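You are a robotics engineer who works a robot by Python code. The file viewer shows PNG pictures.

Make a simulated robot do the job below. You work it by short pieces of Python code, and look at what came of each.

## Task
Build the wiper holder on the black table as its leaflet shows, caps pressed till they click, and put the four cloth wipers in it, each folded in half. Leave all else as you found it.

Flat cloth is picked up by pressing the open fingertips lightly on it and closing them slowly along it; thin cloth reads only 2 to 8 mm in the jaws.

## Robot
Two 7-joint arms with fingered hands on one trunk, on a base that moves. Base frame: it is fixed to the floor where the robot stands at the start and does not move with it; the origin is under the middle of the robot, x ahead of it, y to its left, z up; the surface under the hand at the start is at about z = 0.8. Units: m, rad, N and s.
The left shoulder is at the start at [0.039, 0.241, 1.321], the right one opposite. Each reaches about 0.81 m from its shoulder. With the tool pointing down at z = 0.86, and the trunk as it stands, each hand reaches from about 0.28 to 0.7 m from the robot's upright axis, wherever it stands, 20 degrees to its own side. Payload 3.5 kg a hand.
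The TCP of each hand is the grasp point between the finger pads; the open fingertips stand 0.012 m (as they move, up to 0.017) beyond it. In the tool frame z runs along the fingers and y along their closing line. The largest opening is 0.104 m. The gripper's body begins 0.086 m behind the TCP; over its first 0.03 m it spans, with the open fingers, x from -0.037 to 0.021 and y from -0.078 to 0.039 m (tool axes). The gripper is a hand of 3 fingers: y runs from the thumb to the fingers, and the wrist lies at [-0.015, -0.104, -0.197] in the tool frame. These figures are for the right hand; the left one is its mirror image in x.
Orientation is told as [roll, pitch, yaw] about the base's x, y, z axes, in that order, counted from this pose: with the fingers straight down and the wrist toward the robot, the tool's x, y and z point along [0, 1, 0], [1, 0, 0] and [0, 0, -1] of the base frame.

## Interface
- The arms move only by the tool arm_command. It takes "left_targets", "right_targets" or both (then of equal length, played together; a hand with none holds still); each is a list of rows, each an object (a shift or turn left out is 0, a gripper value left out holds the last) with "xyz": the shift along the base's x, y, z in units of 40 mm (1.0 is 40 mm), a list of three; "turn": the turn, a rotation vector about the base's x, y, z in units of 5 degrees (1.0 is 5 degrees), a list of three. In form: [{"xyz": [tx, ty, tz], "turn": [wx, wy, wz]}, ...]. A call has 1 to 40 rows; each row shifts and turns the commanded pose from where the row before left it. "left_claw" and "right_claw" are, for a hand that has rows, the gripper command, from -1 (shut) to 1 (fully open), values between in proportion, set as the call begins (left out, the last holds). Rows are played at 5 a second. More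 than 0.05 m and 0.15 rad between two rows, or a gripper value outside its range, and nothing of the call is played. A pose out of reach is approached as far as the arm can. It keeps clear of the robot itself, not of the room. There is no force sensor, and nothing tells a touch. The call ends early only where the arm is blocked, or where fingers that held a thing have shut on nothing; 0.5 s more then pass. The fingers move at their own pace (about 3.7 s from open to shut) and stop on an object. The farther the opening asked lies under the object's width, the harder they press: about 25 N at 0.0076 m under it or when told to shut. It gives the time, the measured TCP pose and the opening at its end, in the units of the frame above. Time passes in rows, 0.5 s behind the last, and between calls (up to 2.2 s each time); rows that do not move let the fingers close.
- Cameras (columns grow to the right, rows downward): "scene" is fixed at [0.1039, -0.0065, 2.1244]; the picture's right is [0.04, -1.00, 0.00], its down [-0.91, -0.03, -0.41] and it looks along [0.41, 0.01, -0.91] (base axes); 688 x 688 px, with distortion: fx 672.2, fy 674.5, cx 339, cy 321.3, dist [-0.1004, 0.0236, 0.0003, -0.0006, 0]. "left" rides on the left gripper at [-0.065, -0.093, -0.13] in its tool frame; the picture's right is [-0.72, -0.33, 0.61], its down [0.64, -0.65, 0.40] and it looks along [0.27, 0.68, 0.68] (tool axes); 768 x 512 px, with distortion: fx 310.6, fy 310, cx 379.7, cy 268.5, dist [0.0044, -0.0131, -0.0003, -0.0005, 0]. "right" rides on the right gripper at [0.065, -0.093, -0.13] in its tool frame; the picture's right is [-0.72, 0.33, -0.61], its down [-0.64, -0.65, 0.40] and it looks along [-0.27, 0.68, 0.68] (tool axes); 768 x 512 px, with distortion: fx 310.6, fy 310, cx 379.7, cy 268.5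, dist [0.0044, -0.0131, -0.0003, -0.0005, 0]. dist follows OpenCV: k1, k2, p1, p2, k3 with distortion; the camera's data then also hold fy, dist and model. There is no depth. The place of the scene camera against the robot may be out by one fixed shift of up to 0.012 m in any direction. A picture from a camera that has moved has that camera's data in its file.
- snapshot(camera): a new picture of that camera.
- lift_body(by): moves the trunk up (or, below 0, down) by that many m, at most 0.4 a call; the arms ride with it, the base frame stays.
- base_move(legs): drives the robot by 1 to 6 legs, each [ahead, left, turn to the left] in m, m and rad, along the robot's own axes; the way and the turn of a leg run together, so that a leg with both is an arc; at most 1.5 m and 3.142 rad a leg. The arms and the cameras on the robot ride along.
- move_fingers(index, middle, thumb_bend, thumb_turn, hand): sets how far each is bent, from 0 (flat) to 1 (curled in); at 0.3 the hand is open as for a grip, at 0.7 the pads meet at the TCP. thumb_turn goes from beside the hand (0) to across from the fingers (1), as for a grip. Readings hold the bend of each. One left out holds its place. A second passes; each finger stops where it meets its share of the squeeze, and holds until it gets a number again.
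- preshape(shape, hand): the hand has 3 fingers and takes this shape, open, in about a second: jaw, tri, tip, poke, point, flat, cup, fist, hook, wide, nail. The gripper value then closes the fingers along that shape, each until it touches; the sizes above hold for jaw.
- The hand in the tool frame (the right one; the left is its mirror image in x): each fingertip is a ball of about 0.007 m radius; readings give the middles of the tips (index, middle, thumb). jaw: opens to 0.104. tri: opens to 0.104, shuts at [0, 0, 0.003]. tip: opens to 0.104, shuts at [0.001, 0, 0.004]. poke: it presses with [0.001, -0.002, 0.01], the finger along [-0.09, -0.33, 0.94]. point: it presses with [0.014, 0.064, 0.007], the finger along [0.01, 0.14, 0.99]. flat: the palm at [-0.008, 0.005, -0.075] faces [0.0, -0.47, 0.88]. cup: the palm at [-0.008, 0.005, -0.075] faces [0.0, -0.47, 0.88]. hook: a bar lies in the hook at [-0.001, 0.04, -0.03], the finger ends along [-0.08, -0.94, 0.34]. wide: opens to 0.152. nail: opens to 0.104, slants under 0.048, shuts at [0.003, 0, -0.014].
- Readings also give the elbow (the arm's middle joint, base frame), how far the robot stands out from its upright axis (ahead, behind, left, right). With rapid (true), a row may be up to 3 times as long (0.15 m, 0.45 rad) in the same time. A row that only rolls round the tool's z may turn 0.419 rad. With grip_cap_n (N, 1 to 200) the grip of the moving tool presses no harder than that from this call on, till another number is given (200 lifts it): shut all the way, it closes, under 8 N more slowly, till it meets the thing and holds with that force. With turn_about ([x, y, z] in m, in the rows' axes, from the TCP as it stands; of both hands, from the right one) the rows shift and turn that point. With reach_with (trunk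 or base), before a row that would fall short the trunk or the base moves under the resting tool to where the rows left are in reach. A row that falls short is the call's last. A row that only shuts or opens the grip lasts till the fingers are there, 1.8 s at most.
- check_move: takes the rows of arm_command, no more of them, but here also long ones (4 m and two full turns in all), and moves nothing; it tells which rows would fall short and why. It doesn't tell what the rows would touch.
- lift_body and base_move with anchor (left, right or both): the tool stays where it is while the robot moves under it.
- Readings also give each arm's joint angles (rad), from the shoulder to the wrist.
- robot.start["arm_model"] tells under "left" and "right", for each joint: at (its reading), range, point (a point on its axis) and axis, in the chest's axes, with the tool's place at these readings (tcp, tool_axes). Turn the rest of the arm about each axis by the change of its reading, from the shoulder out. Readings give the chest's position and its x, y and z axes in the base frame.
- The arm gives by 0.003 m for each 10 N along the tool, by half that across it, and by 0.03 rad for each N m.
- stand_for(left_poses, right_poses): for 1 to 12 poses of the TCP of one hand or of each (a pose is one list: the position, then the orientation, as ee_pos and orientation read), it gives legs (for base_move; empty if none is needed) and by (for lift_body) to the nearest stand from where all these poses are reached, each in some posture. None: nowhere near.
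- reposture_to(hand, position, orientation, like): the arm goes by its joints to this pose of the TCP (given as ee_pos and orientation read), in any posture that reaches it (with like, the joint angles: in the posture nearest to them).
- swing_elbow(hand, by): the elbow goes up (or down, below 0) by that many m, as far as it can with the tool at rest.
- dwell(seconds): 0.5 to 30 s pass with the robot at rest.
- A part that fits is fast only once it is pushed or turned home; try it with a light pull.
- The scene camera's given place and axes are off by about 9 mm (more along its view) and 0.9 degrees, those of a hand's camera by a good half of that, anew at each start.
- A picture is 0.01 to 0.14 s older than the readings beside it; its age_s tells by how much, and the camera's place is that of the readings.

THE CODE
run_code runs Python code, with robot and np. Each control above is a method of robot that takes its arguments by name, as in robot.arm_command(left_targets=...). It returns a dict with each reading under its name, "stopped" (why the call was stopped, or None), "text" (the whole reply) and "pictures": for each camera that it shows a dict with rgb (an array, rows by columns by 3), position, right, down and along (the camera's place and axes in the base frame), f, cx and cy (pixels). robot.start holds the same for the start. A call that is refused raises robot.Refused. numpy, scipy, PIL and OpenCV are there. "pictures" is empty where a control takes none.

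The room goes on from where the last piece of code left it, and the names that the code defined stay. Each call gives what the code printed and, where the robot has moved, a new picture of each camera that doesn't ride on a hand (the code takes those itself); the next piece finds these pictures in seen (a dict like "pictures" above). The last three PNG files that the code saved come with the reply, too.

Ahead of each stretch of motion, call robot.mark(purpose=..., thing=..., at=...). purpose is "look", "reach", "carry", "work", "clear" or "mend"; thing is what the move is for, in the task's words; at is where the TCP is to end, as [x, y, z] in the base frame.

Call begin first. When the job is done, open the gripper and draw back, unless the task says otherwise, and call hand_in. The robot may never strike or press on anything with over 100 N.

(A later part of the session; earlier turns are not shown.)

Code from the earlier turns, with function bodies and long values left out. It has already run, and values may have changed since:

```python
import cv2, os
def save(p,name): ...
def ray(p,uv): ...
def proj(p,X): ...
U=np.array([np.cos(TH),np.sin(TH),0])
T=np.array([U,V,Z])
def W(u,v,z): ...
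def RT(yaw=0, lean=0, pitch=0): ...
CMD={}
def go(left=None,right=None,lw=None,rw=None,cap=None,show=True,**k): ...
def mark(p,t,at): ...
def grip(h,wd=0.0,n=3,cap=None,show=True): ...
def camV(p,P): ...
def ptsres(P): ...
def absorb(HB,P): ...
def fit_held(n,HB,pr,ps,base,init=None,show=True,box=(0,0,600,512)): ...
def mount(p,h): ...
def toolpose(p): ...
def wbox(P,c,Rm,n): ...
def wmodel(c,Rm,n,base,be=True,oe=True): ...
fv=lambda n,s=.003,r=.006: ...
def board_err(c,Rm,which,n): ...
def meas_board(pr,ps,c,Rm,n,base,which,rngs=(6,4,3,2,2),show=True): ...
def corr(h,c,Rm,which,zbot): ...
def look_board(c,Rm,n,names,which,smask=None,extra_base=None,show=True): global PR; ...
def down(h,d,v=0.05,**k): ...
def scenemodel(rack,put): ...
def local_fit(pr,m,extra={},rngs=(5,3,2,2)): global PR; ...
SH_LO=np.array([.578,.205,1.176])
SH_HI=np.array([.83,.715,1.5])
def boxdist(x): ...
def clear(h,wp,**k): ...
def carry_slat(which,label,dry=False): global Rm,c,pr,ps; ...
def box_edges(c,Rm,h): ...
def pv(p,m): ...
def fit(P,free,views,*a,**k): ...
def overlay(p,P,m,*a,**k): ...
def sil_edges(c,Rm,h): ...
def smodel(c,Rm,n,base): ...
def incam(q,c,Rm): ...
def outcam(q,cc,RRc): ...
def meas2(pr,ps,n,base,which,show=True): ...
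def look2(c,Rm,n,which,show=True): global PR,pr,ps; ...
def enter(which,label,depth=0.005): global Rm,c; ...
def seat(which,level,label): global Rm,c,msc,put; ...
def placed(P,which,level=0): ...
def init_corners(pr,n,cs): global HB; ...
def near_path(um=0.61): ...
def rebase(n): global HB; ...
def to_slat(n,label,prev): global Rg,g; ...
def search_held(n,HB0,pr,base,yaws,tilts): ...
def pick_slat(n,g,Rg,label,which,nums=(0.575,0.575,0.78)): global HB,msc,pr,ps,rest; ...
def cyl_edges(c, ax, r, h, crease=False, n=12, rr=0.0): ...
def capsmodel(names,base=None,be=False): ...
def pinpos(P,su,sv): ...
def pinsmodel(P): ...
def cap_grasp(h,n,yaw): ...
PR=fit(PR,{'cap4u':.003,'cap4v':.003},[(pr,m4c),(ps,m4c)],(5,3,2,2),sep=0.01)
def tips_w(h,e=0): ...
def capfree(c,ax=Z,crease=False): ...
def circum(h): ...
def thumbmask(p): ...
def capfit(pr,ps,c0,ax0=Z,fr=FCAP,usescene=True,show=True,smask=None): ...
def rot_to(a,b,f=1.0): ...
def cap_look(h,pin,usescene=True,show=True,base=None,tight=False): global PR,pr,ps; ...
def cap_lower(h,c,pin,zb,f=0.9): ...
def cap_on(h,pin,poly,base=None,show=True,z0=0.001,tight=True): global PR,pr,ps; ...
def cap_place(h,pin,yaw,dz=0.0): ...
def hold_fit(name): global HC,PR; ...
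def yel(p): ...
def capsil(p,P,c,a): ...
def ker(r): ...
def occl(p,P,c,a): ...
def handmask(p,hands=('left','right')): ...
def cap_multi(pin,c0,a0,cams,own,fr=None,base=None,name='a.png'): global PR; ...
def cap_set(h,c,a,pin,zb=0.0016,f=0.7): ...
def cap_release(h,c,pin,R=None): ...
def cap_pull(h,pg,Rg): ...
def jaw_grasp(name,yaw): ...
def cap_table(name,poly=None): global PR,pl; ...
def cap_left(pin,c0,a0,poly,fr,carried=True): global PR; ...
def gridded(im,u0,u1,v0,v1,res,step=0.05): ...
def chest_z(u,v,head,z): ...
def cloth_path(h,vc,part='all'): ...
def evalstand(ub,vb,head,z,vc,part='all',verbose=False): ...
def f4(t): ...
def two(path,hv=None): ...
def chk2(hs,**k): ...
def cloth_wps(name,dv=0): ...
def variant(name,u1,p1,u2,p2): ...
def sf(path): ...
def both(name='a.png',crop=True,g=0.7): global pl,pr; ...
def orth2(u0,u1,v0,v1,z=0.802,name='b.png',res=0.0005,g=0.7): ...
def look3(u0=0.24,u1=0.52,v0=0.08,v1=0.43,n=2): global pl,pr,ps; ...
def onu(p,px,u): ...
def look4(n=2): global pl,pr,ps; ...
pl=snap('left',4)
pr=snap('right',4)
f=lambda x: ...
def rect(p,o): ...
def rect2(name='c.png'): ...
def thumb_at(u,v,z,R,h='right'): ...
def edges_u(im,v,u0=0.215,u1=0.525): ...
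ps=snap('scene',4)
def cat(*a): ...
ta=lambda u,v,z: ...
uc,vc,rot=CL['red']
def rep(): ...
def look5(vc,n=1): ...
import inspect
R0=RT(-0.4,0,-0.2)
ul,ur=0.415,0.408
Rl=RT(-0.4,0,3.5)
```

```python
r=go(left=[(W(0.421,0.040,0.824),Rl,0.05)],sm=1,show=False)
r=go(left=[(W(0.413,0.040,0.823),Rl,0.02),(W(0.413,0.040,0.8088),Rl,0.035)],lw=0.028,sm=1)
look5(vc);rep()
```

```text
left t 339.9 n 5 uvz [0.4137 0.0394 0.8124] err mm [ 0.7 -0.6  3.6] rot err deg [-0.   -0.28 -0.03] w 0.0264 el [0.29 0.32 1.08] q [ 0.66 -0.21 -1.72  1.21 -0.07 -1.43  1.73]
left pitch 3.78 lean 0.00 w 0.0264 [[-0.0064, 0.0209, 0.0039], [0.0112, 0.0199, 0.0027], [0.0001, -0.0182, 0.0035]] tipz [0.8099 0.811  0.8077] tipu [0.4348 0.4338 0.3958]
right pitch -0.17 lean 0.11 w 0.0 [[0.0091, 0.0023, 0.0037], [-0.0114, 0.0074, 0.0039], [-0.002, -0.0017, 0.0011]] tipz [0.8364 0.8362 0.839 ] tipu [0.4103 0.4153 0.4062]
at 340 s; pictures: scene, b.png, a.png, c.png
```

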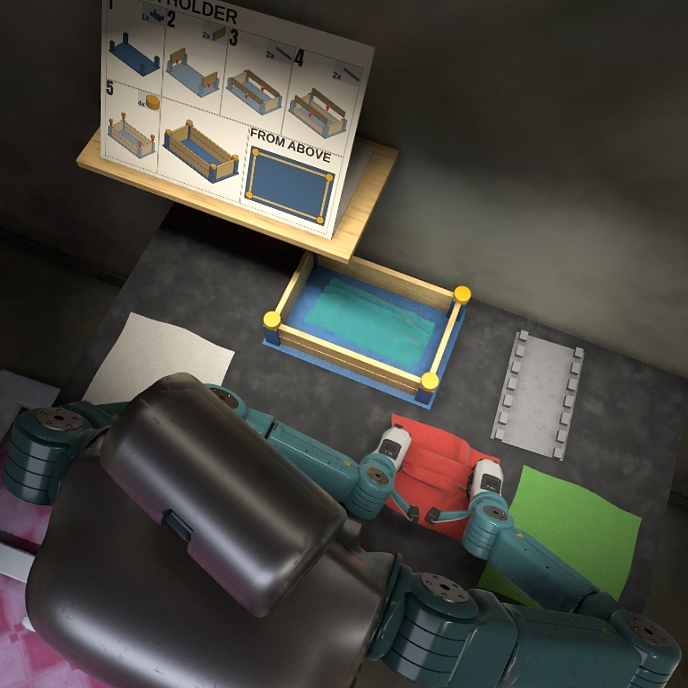

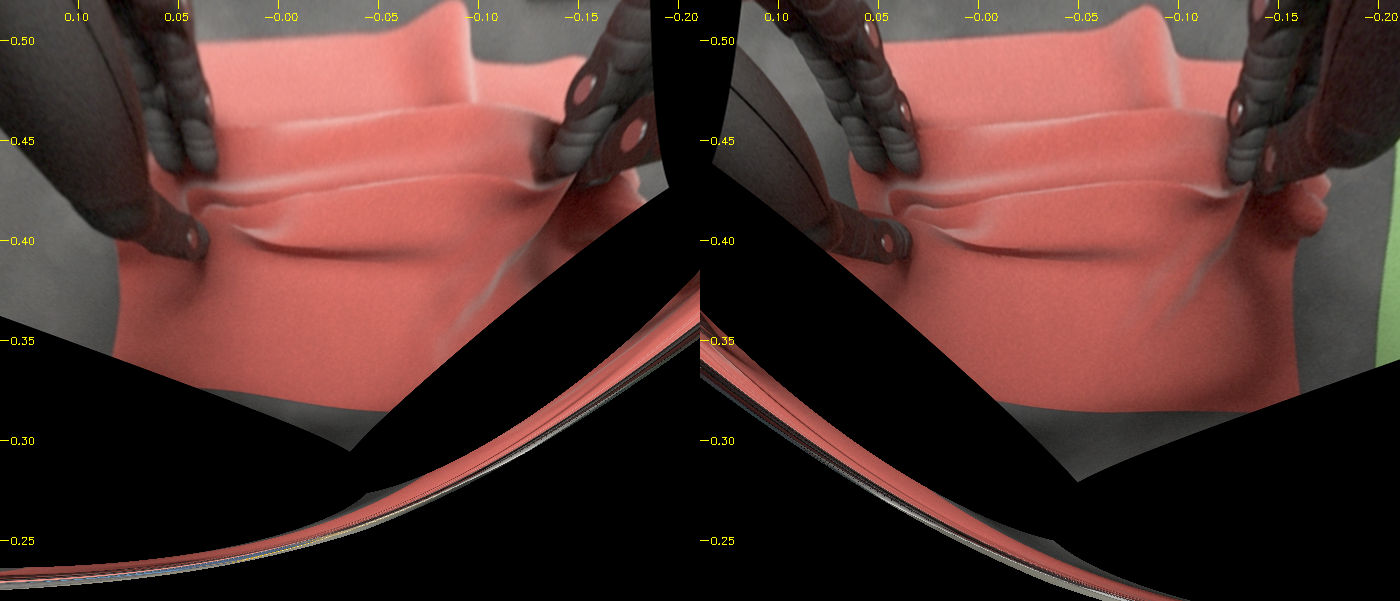

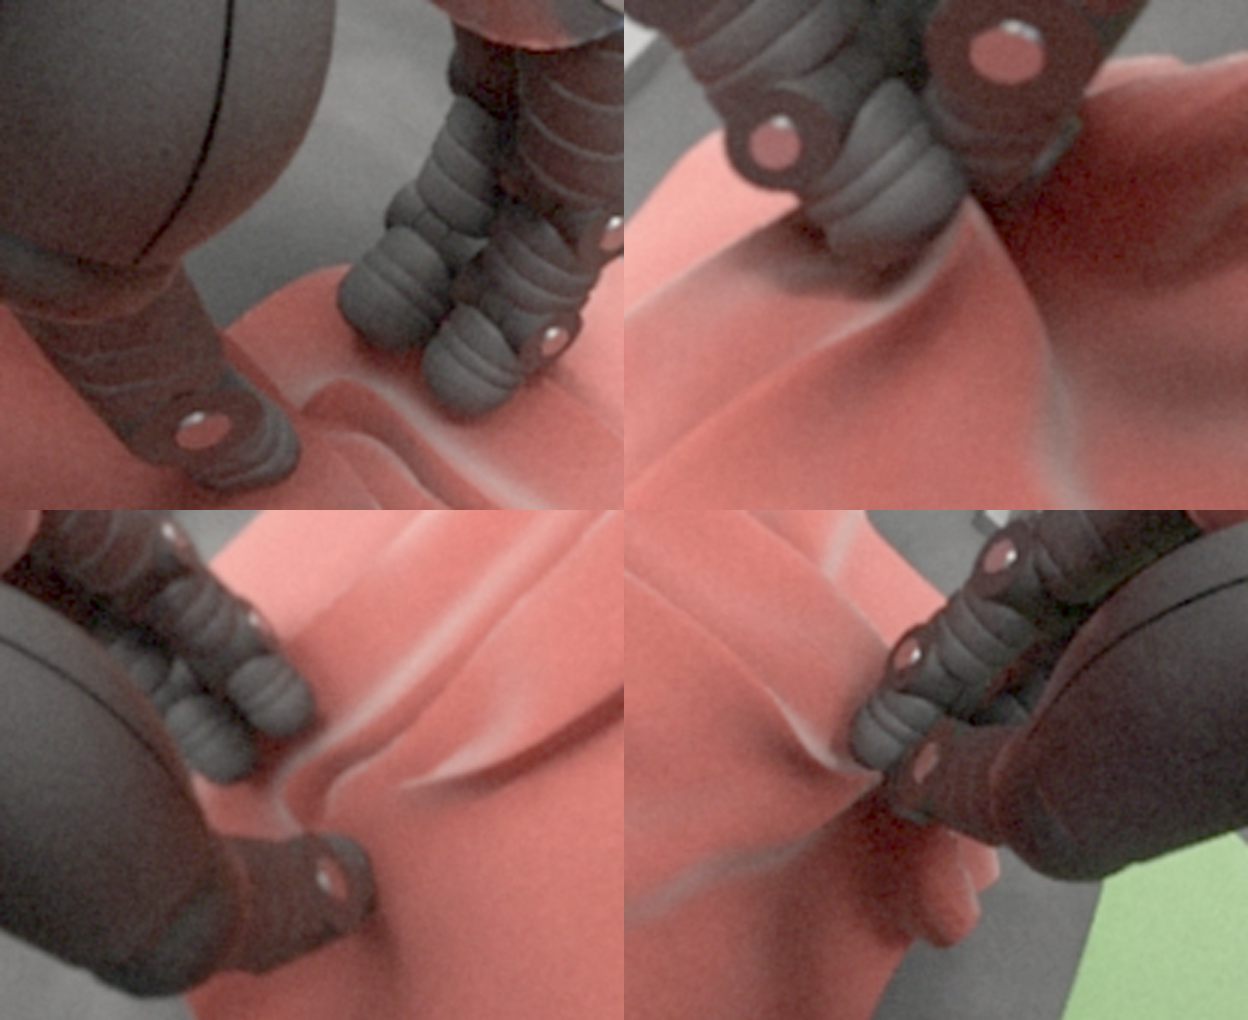

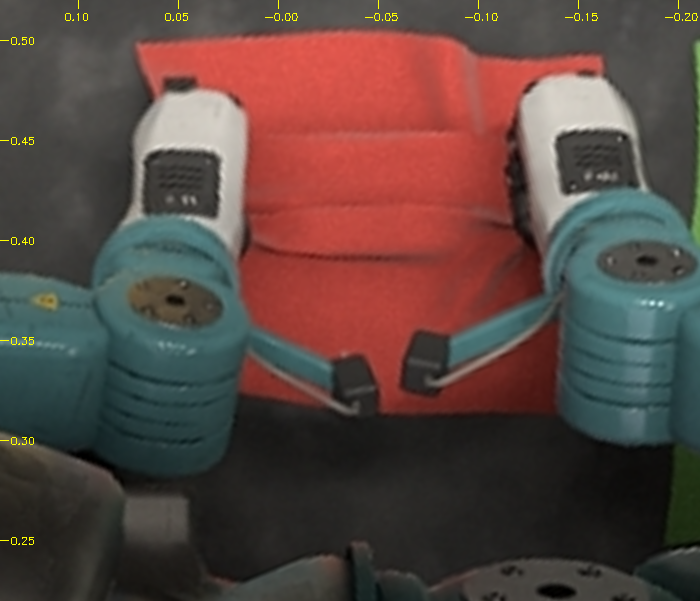

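```python
r=grip('left',0.0,n=1,cap=7)
look5(vc);rep()
```

```text
left t 342.2 w 0.0 tips [[-0.0047, -0.0008, 0.003], [0.0105, 0.0021, 0.0042], [0.0016, -0.0136, 0.0036]] uvz [0.4112 0.038  0.8134] None
left pitch 3.32 lean -0.23 w 0.0 [[-0.0047, -0.0008, 0.003], [0.0105, 0.0021, 0.0042], [0.0016, -0.0136, 0.0036]] tipz [0.8104 0.8093 0.809 ] tipu [0.4105 0.4137 0.3979]
right pitch -0.11 lean 0.11 w 0.0 [[0.0091, 0.0023, 0.0037], [-0.0114, 0.0074, 0.0039], [-0.002, -0.0017, 0.0011]] tipz [0.8366 0.8364 0.8392] tipu [0.4098 0.4148 0.4057]
at 342 s; pictures: scene, b.png, a.png, c.png
```

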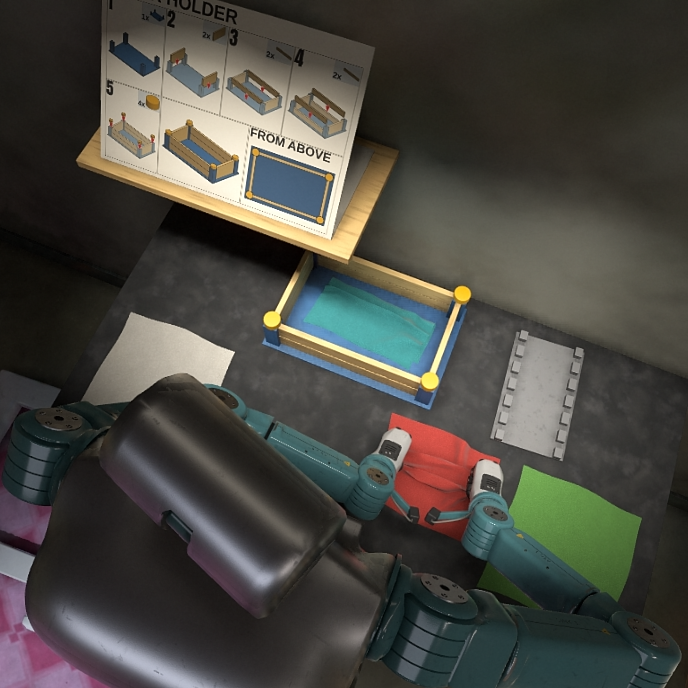

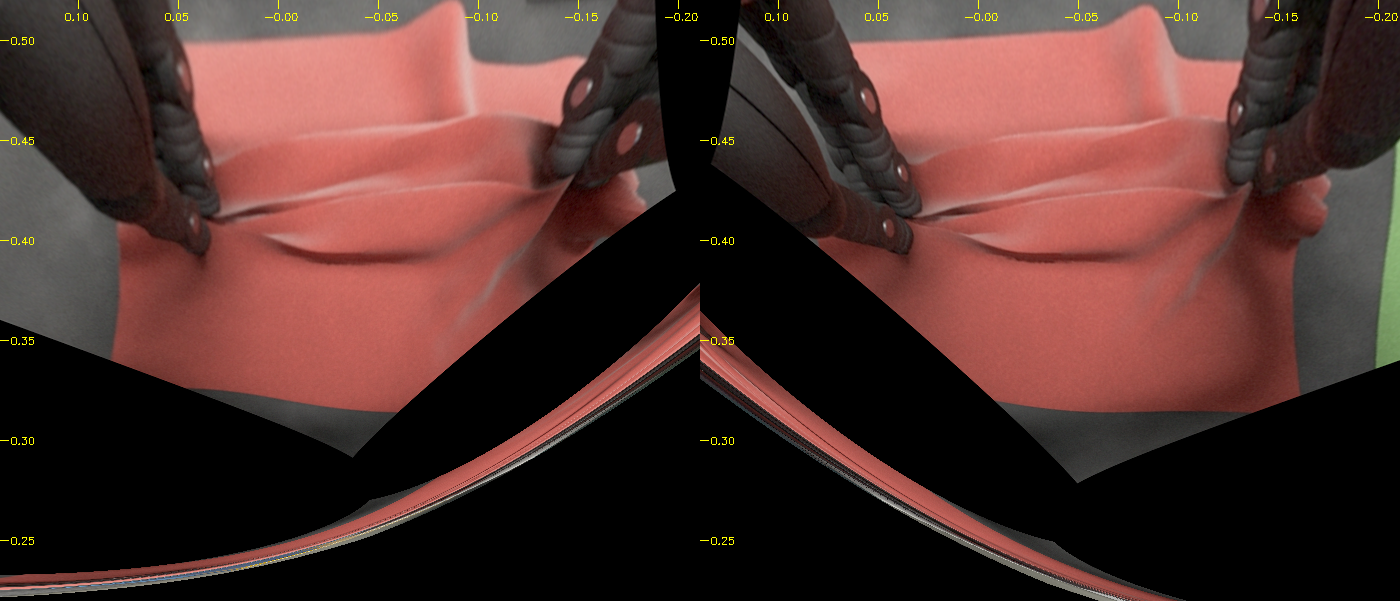

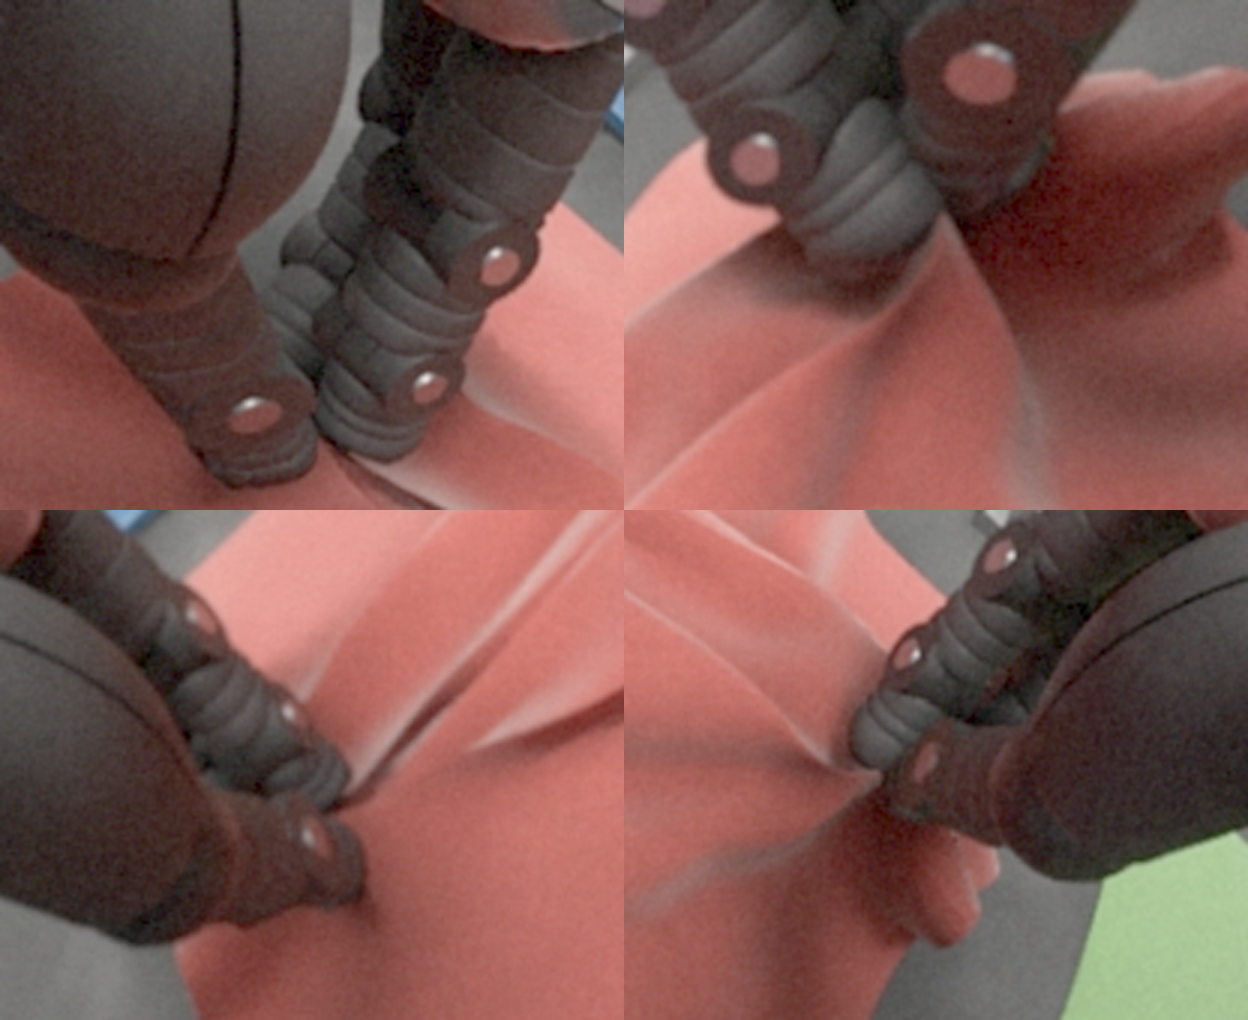

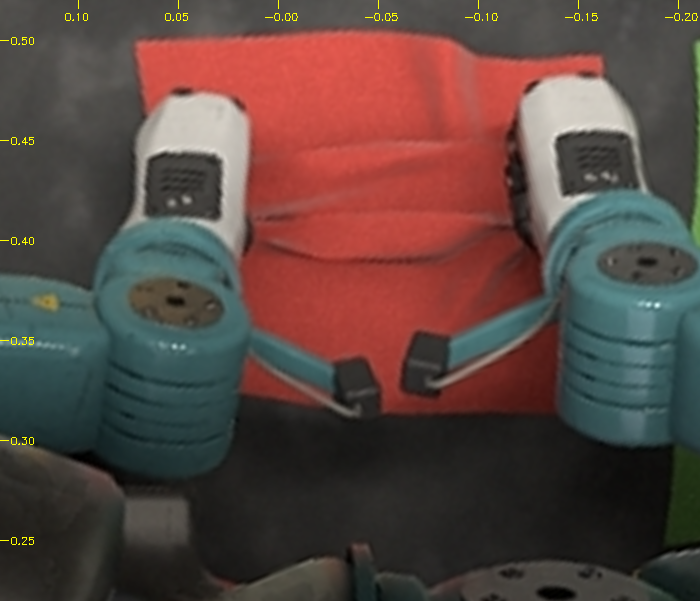

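```python
mark('carry','red cloth wiper',W(0.411,0.04,0.84))
r=go(left=[(W(0.411,0.040,0.84),R0,0.035)],lw=0,cap=12,pre=1,sm=1)
look5(vc);rep()
```

```text
left t 343.8 n 6 uvz [0.4109 0.0405 0.8396] err mm [-0.1  0.5 -0.4] rot err deg [ 0.17 -0.09 -0.15] w 0.0 el [0.29 0.33 1.08] q [ 0.65 -0.18 -1.61  1.33 -0.04 -1.51  1.61]
left pitch -0.11 lean 0.17 w 0.0 [[-0.0044, 0.0012, 0.0035], [0.0098, -0.0002, 0.0041], [0.0008, -0.0096, 0.0038]] tipz [0.8361 0.8355 0.8358] tipu [0.412  0.4107 0.4013]
right pitch -0.17 lean 0.11 w 0.0 [[0.0091, 0.0023, 0.0037], [-0.0114, 0.0074, 0.0039], [-0.002, -0.0017, 0.0011]] tipz [0.8365 0.8363 0.8391] tipu [0.4104 0.4154 0.4063]
at 344 s; pictures: scene, b.png, a.png, c.png
```

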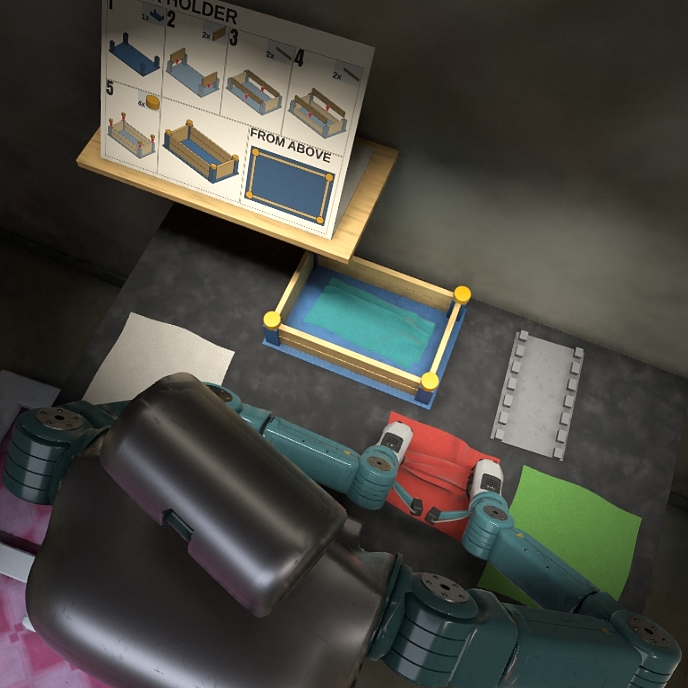

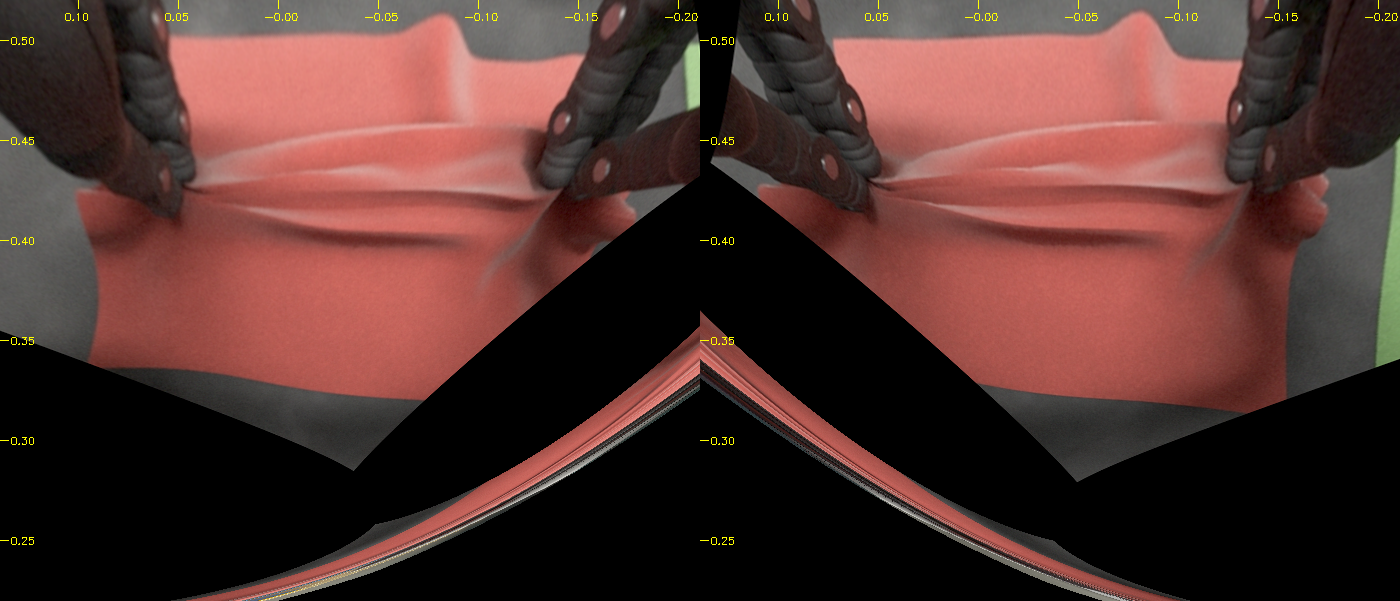

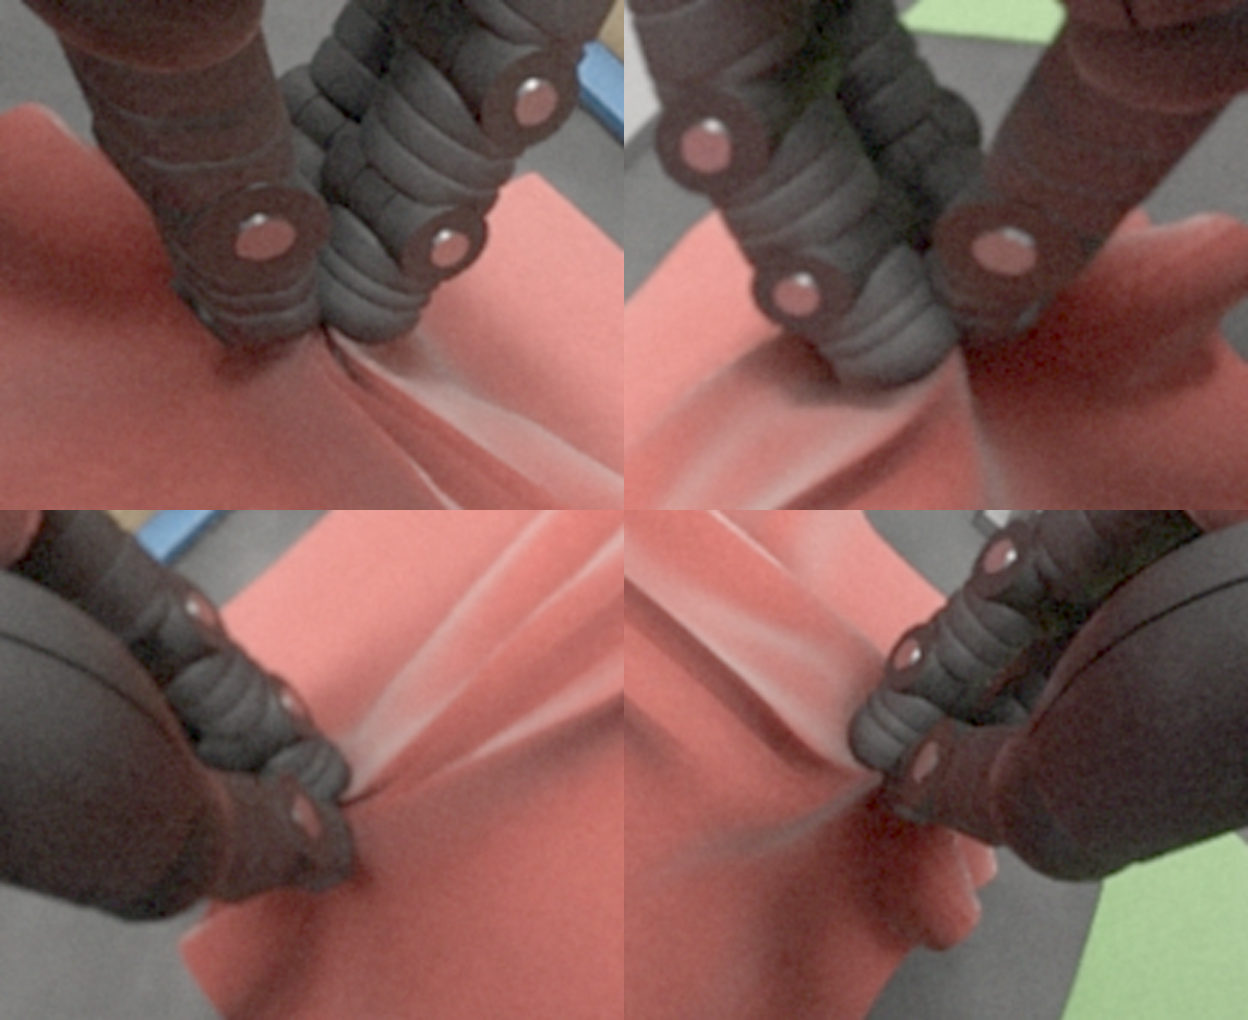

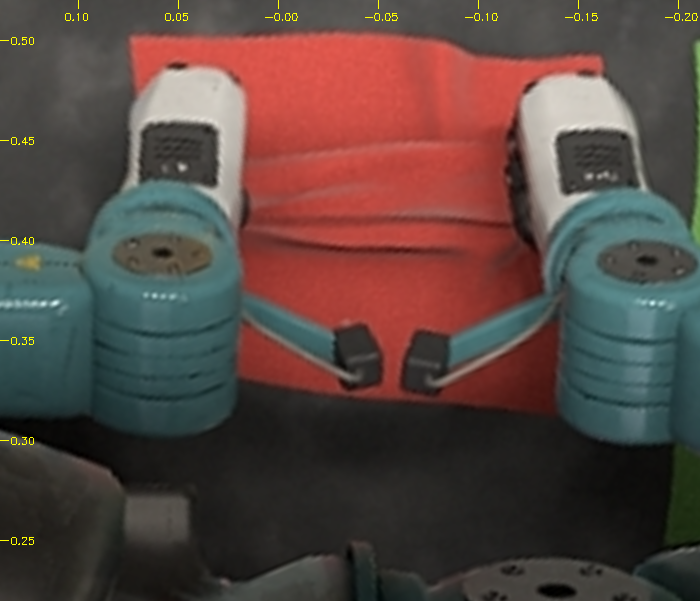

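```python
HV=0.083; vc=-0.043
hs=two([(0.412,vc,0.87,0,0,0.06),(0.44,vc+0.025,0.94,2,0,0.10),(0.48,0.10,0.98,5,0,0.14),(0.51,0.19,0.995,6,0,0.14)])
print(chk2(hs))
```

```text
17 rows; ['every row is in reach']
None
at 344 s; pictures: scene
```

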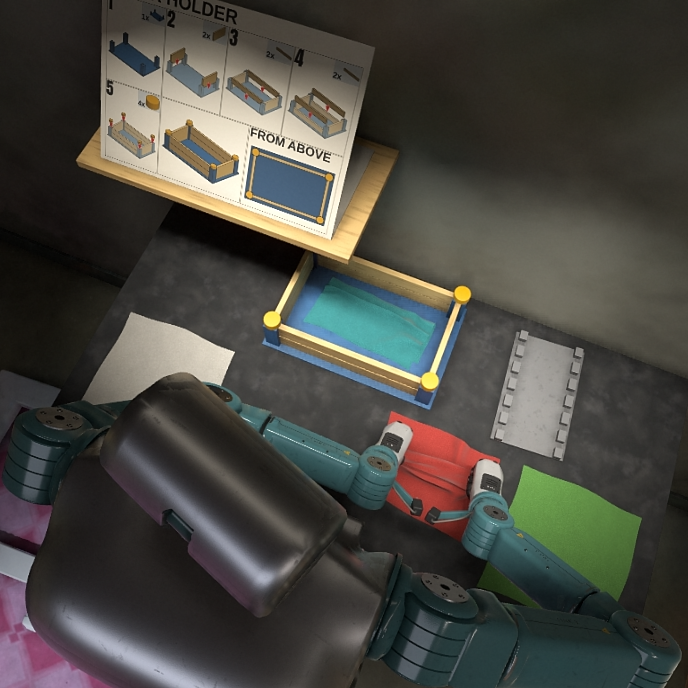

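```python
mark('carry','red cloth wiper',hs['right'][-1][0])
r=go(**hs)
look4(1)
```

```text
left t 347.7 n 17 uvz [0.5098 0.2729 0.9947] err mm [-0.2 -0.1 -0.3] rot err deg [-0.11 -0.02 -0.04] w 0.0 el [0.33 0.56 1.15] q [ 0.91  0.6  -1.34  2.18  0.23 -1.61  1.39]
right t 347.7 n 17 uvz [0.5096 0.1068 0.9948] err mm [-0.4 -0.2 -0.2] rot err deg [-0.28 -0.02 -0.06] w 0.0 el [ 0.34 -0.18  1.15] q [ 0.93  0.48 -1.37  2.11  0.22 -1.66  1.4 ]
left 0.0 [[-0.0044, 0.0012, 0.0035], [0.0098, -0.0002, 0.0041], [0.0008, -0.0096, 0.0038]]
right 0.0 [[0.0091, 0.0023, 0.0037], [-0.0114, 0.0074, 0.0039], [-0.002, -0.0017, 0.0011]]
at 348 s; pictures: scene, b.png, a.png
```

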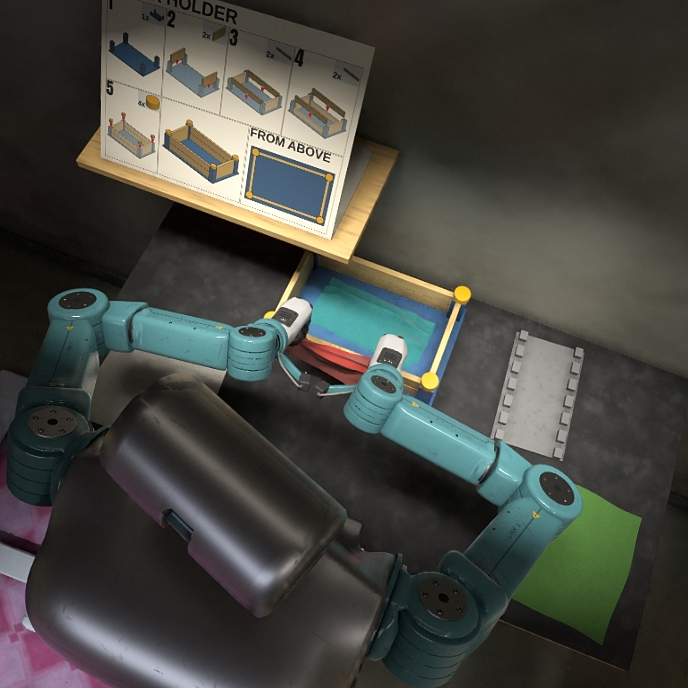

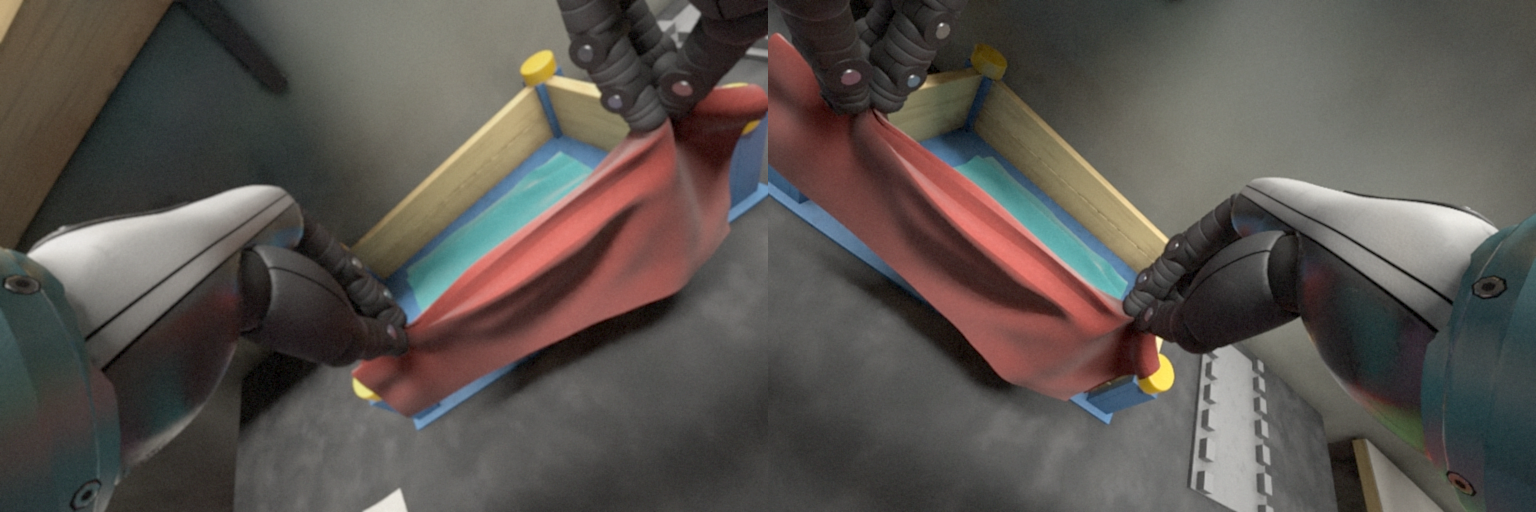

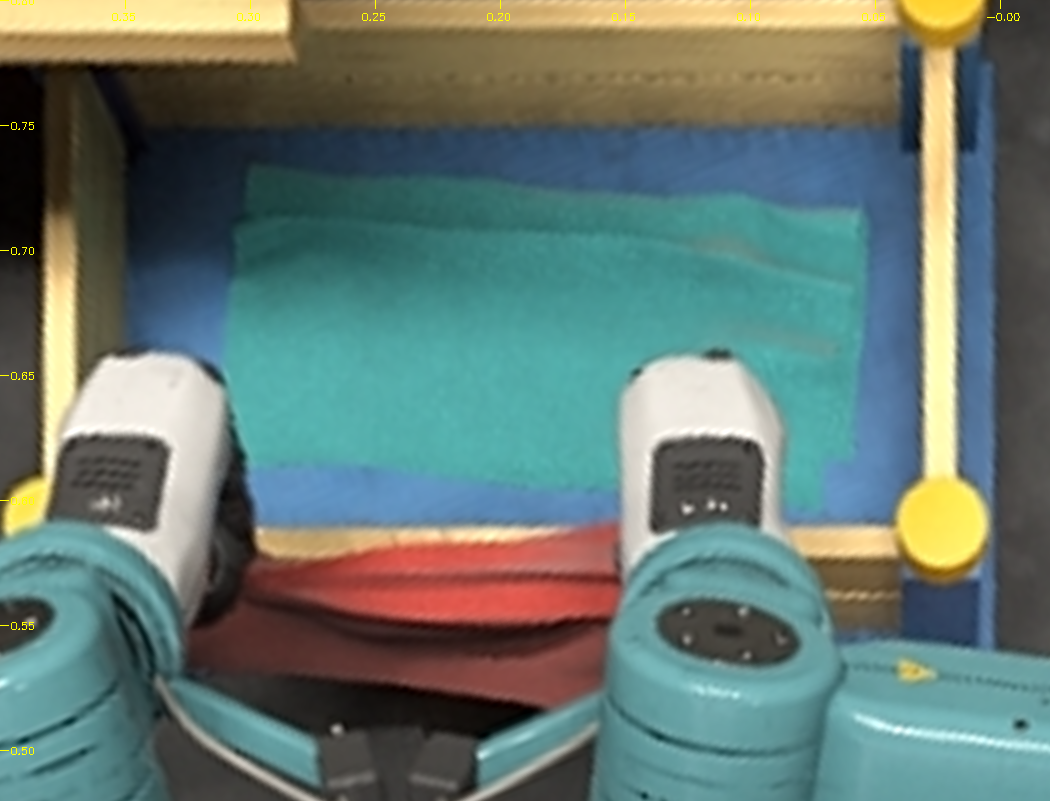

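```python
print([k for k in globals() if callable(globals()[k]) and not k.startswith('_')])
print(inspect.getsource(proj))
f=lambda x:(255*(x/255.)**0.55).astype(np.uint8)
save(cv2.resize(f(pl['rgb'][60:450,330:768]),None,fx=2.6,fy=2.6,interpolation=cv2.INTER_CUBIC),'a.png')
save(cv2.resize(f(pr['rgb'][20:430,0:438]),None,fx=2.6,fy=2.6,interpolation=cv2.INTER_CUBIC),'b.png')
save(cv2.resize(f(ps['rgb'][290:420,260:430]),None,fx=6,fy=6,interpolation=cv2.INTER_CUBIC),'c.png')
```

```text
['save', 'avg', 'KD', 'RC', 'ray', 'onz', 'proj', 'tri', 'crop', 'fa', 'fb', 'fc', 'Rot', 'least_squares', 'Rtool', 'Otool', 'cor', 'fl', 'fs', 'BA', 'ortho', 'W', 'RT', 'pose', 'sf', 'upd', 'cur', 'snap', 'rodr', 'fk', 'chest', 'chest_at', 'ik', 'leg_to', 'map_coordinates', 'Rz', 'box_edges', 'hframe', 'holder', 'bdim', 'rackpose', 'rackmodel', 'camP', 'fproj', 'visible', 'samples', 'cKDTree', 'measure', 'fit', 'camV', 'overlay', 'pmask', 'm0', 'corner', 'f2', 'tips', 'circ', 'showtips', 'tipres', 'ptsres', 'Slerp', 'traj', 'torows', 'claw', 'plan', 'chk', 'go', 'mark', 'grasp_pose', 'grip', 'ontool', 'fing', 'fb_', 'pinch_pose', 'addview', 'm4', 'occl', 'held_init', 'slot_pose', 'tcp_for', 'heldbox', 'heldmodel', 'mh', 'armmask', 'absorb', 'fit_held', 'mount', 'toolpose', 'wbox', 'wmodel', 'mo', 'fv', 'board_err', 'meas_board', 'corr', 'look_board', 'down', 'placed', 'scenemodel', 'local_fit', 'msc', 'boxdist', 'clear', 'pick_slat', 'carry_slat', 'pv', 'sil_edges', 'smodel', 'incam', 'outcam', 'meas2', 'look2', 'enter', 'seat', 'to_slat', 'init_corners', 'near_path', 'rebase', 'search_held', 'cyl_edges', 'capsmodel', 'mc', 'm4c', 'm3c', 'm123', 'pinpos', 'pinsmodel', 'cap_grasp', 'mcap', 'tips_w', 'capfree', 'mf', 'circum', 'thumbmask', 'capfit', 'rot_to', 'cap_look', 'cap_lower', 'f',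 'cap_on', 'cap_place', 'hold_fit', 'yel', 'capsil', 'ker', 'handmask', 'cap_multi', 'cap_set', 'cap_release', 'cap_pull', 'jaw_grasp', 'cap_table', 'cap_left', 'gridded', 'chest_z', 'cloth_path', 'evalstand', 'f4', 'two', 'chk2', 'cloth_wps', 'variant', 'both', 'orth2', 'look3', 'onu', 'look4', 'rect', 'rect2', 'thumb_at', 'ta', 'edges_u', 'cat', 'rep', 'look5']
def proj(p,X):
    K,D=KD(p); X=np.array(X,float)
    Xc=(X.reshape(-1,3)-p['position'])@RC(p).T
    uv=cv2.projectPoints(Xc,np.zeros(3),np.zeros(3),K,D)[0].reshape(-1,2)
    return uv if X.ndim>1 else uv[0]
at 348 s; pictures: a.png, b.png, c.png
```

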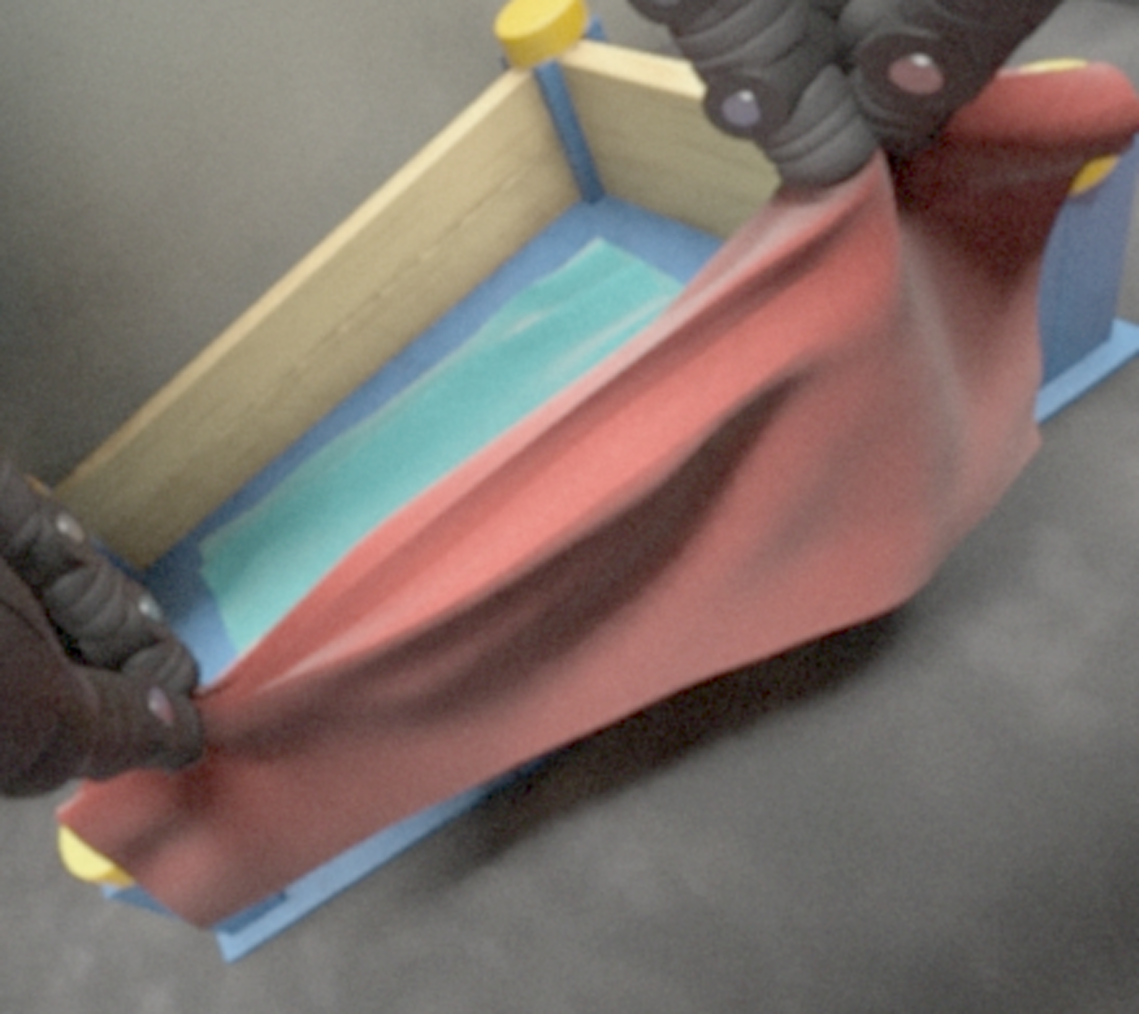

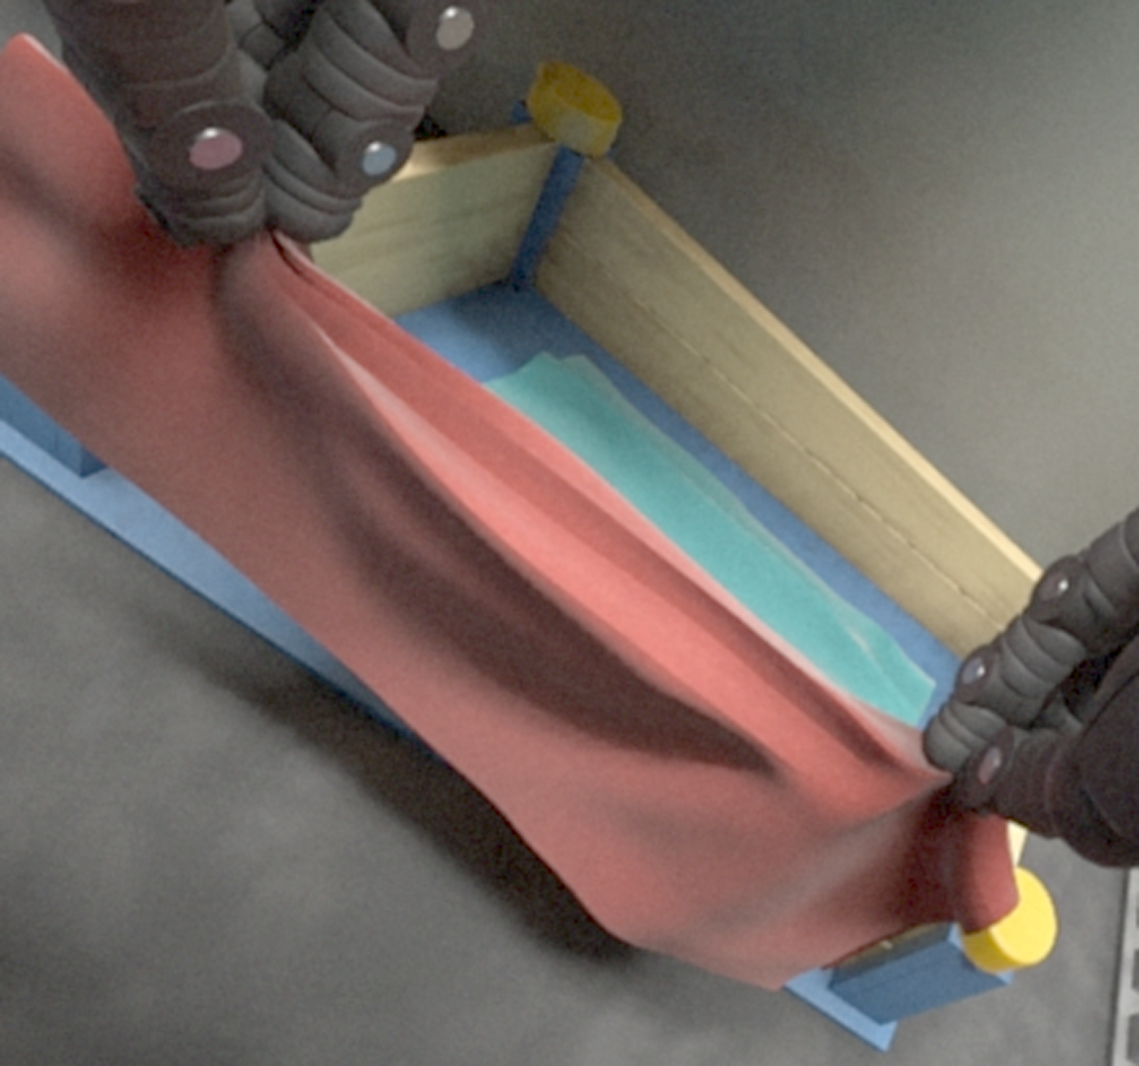

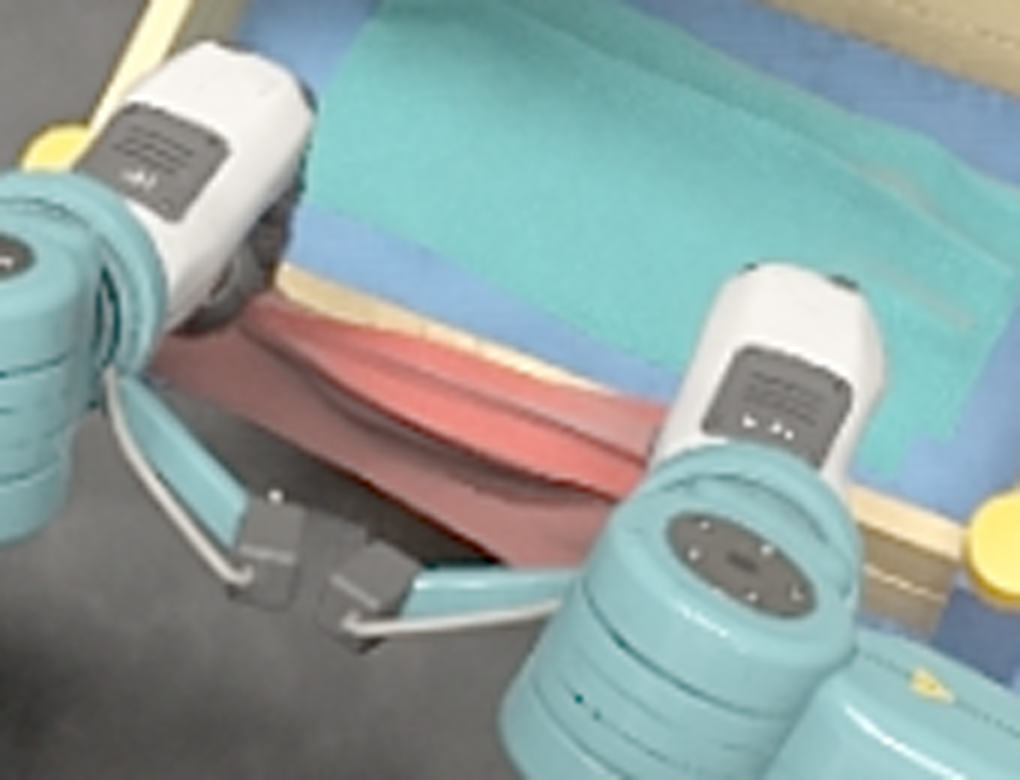

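```python
Lq=camV(pl,PR);Rq=camV(pr,PR);Sq=camV(ps,PR)
a=lambda x,y:np.array([330+(x+.5)/2.6-.5,60+(y+.5)/2.6-.5]);b=lambda x,y:np.array([(x+.5)/2.6-.5,20+(y+.5)/2.6-.5]);c_=lambda x,y:np.array([260+(x+.5)/6-.5,290+(y+.5)/6-.5])
def tri2(obs):
    A=np.zeros((3,3));B=np.zeros(3)
    for q,px in obs:
        d=ray(q,px);d=d/np.linalg.norm(d);M=np.eye(3)-np.outer(d,d);A+=M;B+=M@q['position']
    X=np.linalg.solve(A,B);return np.round(T@X,4),[np.round(proj(q,X)-px,1) for q,px in obs]
print('right corner',tri2([(Lq,a(1041,441)),(Rq,b(779,990))]))
print('kink',tri2([(Lq,a(905,602)),(Rq,b(612,935))]))
print('left top',tri2([(Lq,a(58,812)),(Rq,b(22,35))]))
for u_ in (0.48,0.49,0.5):
    d=ray(Lq,a(207,928));t=(u_-Lq['position']@U)/(d@U);print('left corner if u',u_,np.round(T@(Lq['position']+t*d),3))
# near hem: scene silhouette points against the left camera's hem line
for (x,y) in((170,370),(300,445),(400,500),(495,560)):
    d=ray(Sq,c_(x,y));out=[]
    for z in np.arange(0.86,0.94,0.01):
        X=Sq['position']+d*(z-Sq['position'][2])/d[2];px=proj(Lq,X);out.append((round(z,2),np.round((px-[330,60])*2.6).astype(int).tolist(),np.round(T@X,3)[:2].tolist()))
    print(out)
```

```text
right corner (array([0.5102, 0.0729, 0.8495]), [array([-0.5, -0.6]), array([-0.4,  0.4])])
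kink (array([0.4883, 0.1328, 0.8704]), [array([-0.4, -0.5]), array([-0.4,  0.4])])
left top (array([0.5015, 0.3055, 0.9914]), [array([-0.2, -0.7]), array([-1. ,  0.4])])
left corner if u 0.48 [0.48  0.302 0.952]
left corner if u 0.49 [0.49  0.313 0.931]
left corner if u 0.5 [0.5   0.325 0.91 ]
[(np.float64(0.86), [314, 871], [0.519, 0.306]), (np.float64(0.87), [309, 870], [0.516, 0.304]), (np.float64(0.88), [303, 869], [0.512, 0.302]), (np.float64(0.89), [297, 868], [0.509, 0.3]), (np.float64(0.9), [290, 867], [0.506, 0.298]), (np.float64(0.91), [283, 866], [0.502, 0.295]), (np.float64(0.92), [275, 864], [0.499, 0.293]), (np.float64(0.93), [266, 863], [0.495, 0.291])]
[(np.float64(0.86), [452, 807], [0.511, 0.256]), (np.float64(0.87), [450, 805], [0.508, 0.254]), (np.float64(0.88), [448, 802], [0.505, 0.252]), (np.float64(0.89), [446, 798], [0.502, 0.25]), (np.float64(0.9), [444, 795], [0.498, 0.249]), (np.float64(0.91), [442, 791], [0.495, 0.247]), (np.float64(0.92), [439, 787], [0.492, 0.245]), (np.float64(0.93), [436, 782], [0.488, 0.243])]
[(np.float64(0.86), [568, 751], [0.507, 0.218]), (np.float64(0.87), [570, 746], [0.503, 0.216]), (np.float64(0.88), [572, 741], [0.5, 0.215]), (np.float64(0.89), [574, 736], [0.497, 0.213]), (np.float64(0.9), [576, 730], [0.493, 0.212]), (np.float64(0.91), [579, 723], [0.49, 0.21]), (np.float64(0.92), [581, 716], [0.487, 0.209]), (np.float64(0.93), [584, 708], [0.484, 0.207])]
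[(np.float64(0.86), [700, 696], [0.499, 0.181]), (np.float64(0.87), [706, 689], [0.496, 0.18]), (np.float64(0.88), [713, 682], [0.493, 0.179]), (np.float64(0.89), [720, 674], [0.49, 0.177]), (np.float64(0.9), [728, 665], [0.487, 0.176]), (np.float64(0.91), [737, 655], [0.483, 0.175]), (np.float64(0.92), [746, 645], [0.48, 0.174]), (np.float64(0.93), [757, 633], [0.477, 0.173])]
at 348 s; pictures: none, as the robot has not moved
```

```python
print(SH_LO,SH_HI)
for path in ([(0.525,0.19,1.035,12,0),(0.585,0.19,1.035,22,0),(0.595,0.19,1.0,18,0),(0.595,0.19,0.97,12,0)],
             [(0.53,0.19,1.025,12,0),(0.60,0.19,1.025,25,0),(0.60,0.19,0.97,15,0)],
             [(0.53,0.19,1.03,15,0),(0.60,0.19,1.03,30,0),(0.60,0.19,0.97,18,0)],
             [(0.53,0.18,1.03,10,0),(0.585,0.18,1.03,15,0),(0.59,0.19,0.97,10,0)]):
    hs=two(path);clear('left',hs['left']);chk2(hs)
```

```text
[0.578 0.205 1.176] [0.83  0.715 1.5  ]
left shelf clearance 0.036 at 3 wall 0.169 ik 0.0 wrist end [0.4518 0.2881 1.1412] q [ 0.94  0.54 -1.36  1.87  0.15 -1.35  1.36]
7 rows; ['every row is in reach']
left shelf clearance 0.04 at 2 wall 0.165 ik 0.0 wrist end [0.448  0.2881 1.1335] q [ 0.93  0.55 -1.38  1.86  0.07 -1.33  1.39]
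7 rows; ['every row is in reach']
left shelf clearance 0.036 at 3 wall 0.167 ik 0.0 wrist end [0.4397 0.2881 1.1253] q [ 0.92  0.55 -1.4   1.88 -0.   -1.32  1.43]
8 rows; ['every row is in reach']
left shelf clearance 0.035 at 3 wall 0.172 ik 0.0 wrist end [0.4529 0.2881 1.1461] q [ 0.94  0.54 -1.34  1.87  0.19 -1.36  1.34]
7 rows; ['every row is in reach']
at 348 s; pictures: scene
```

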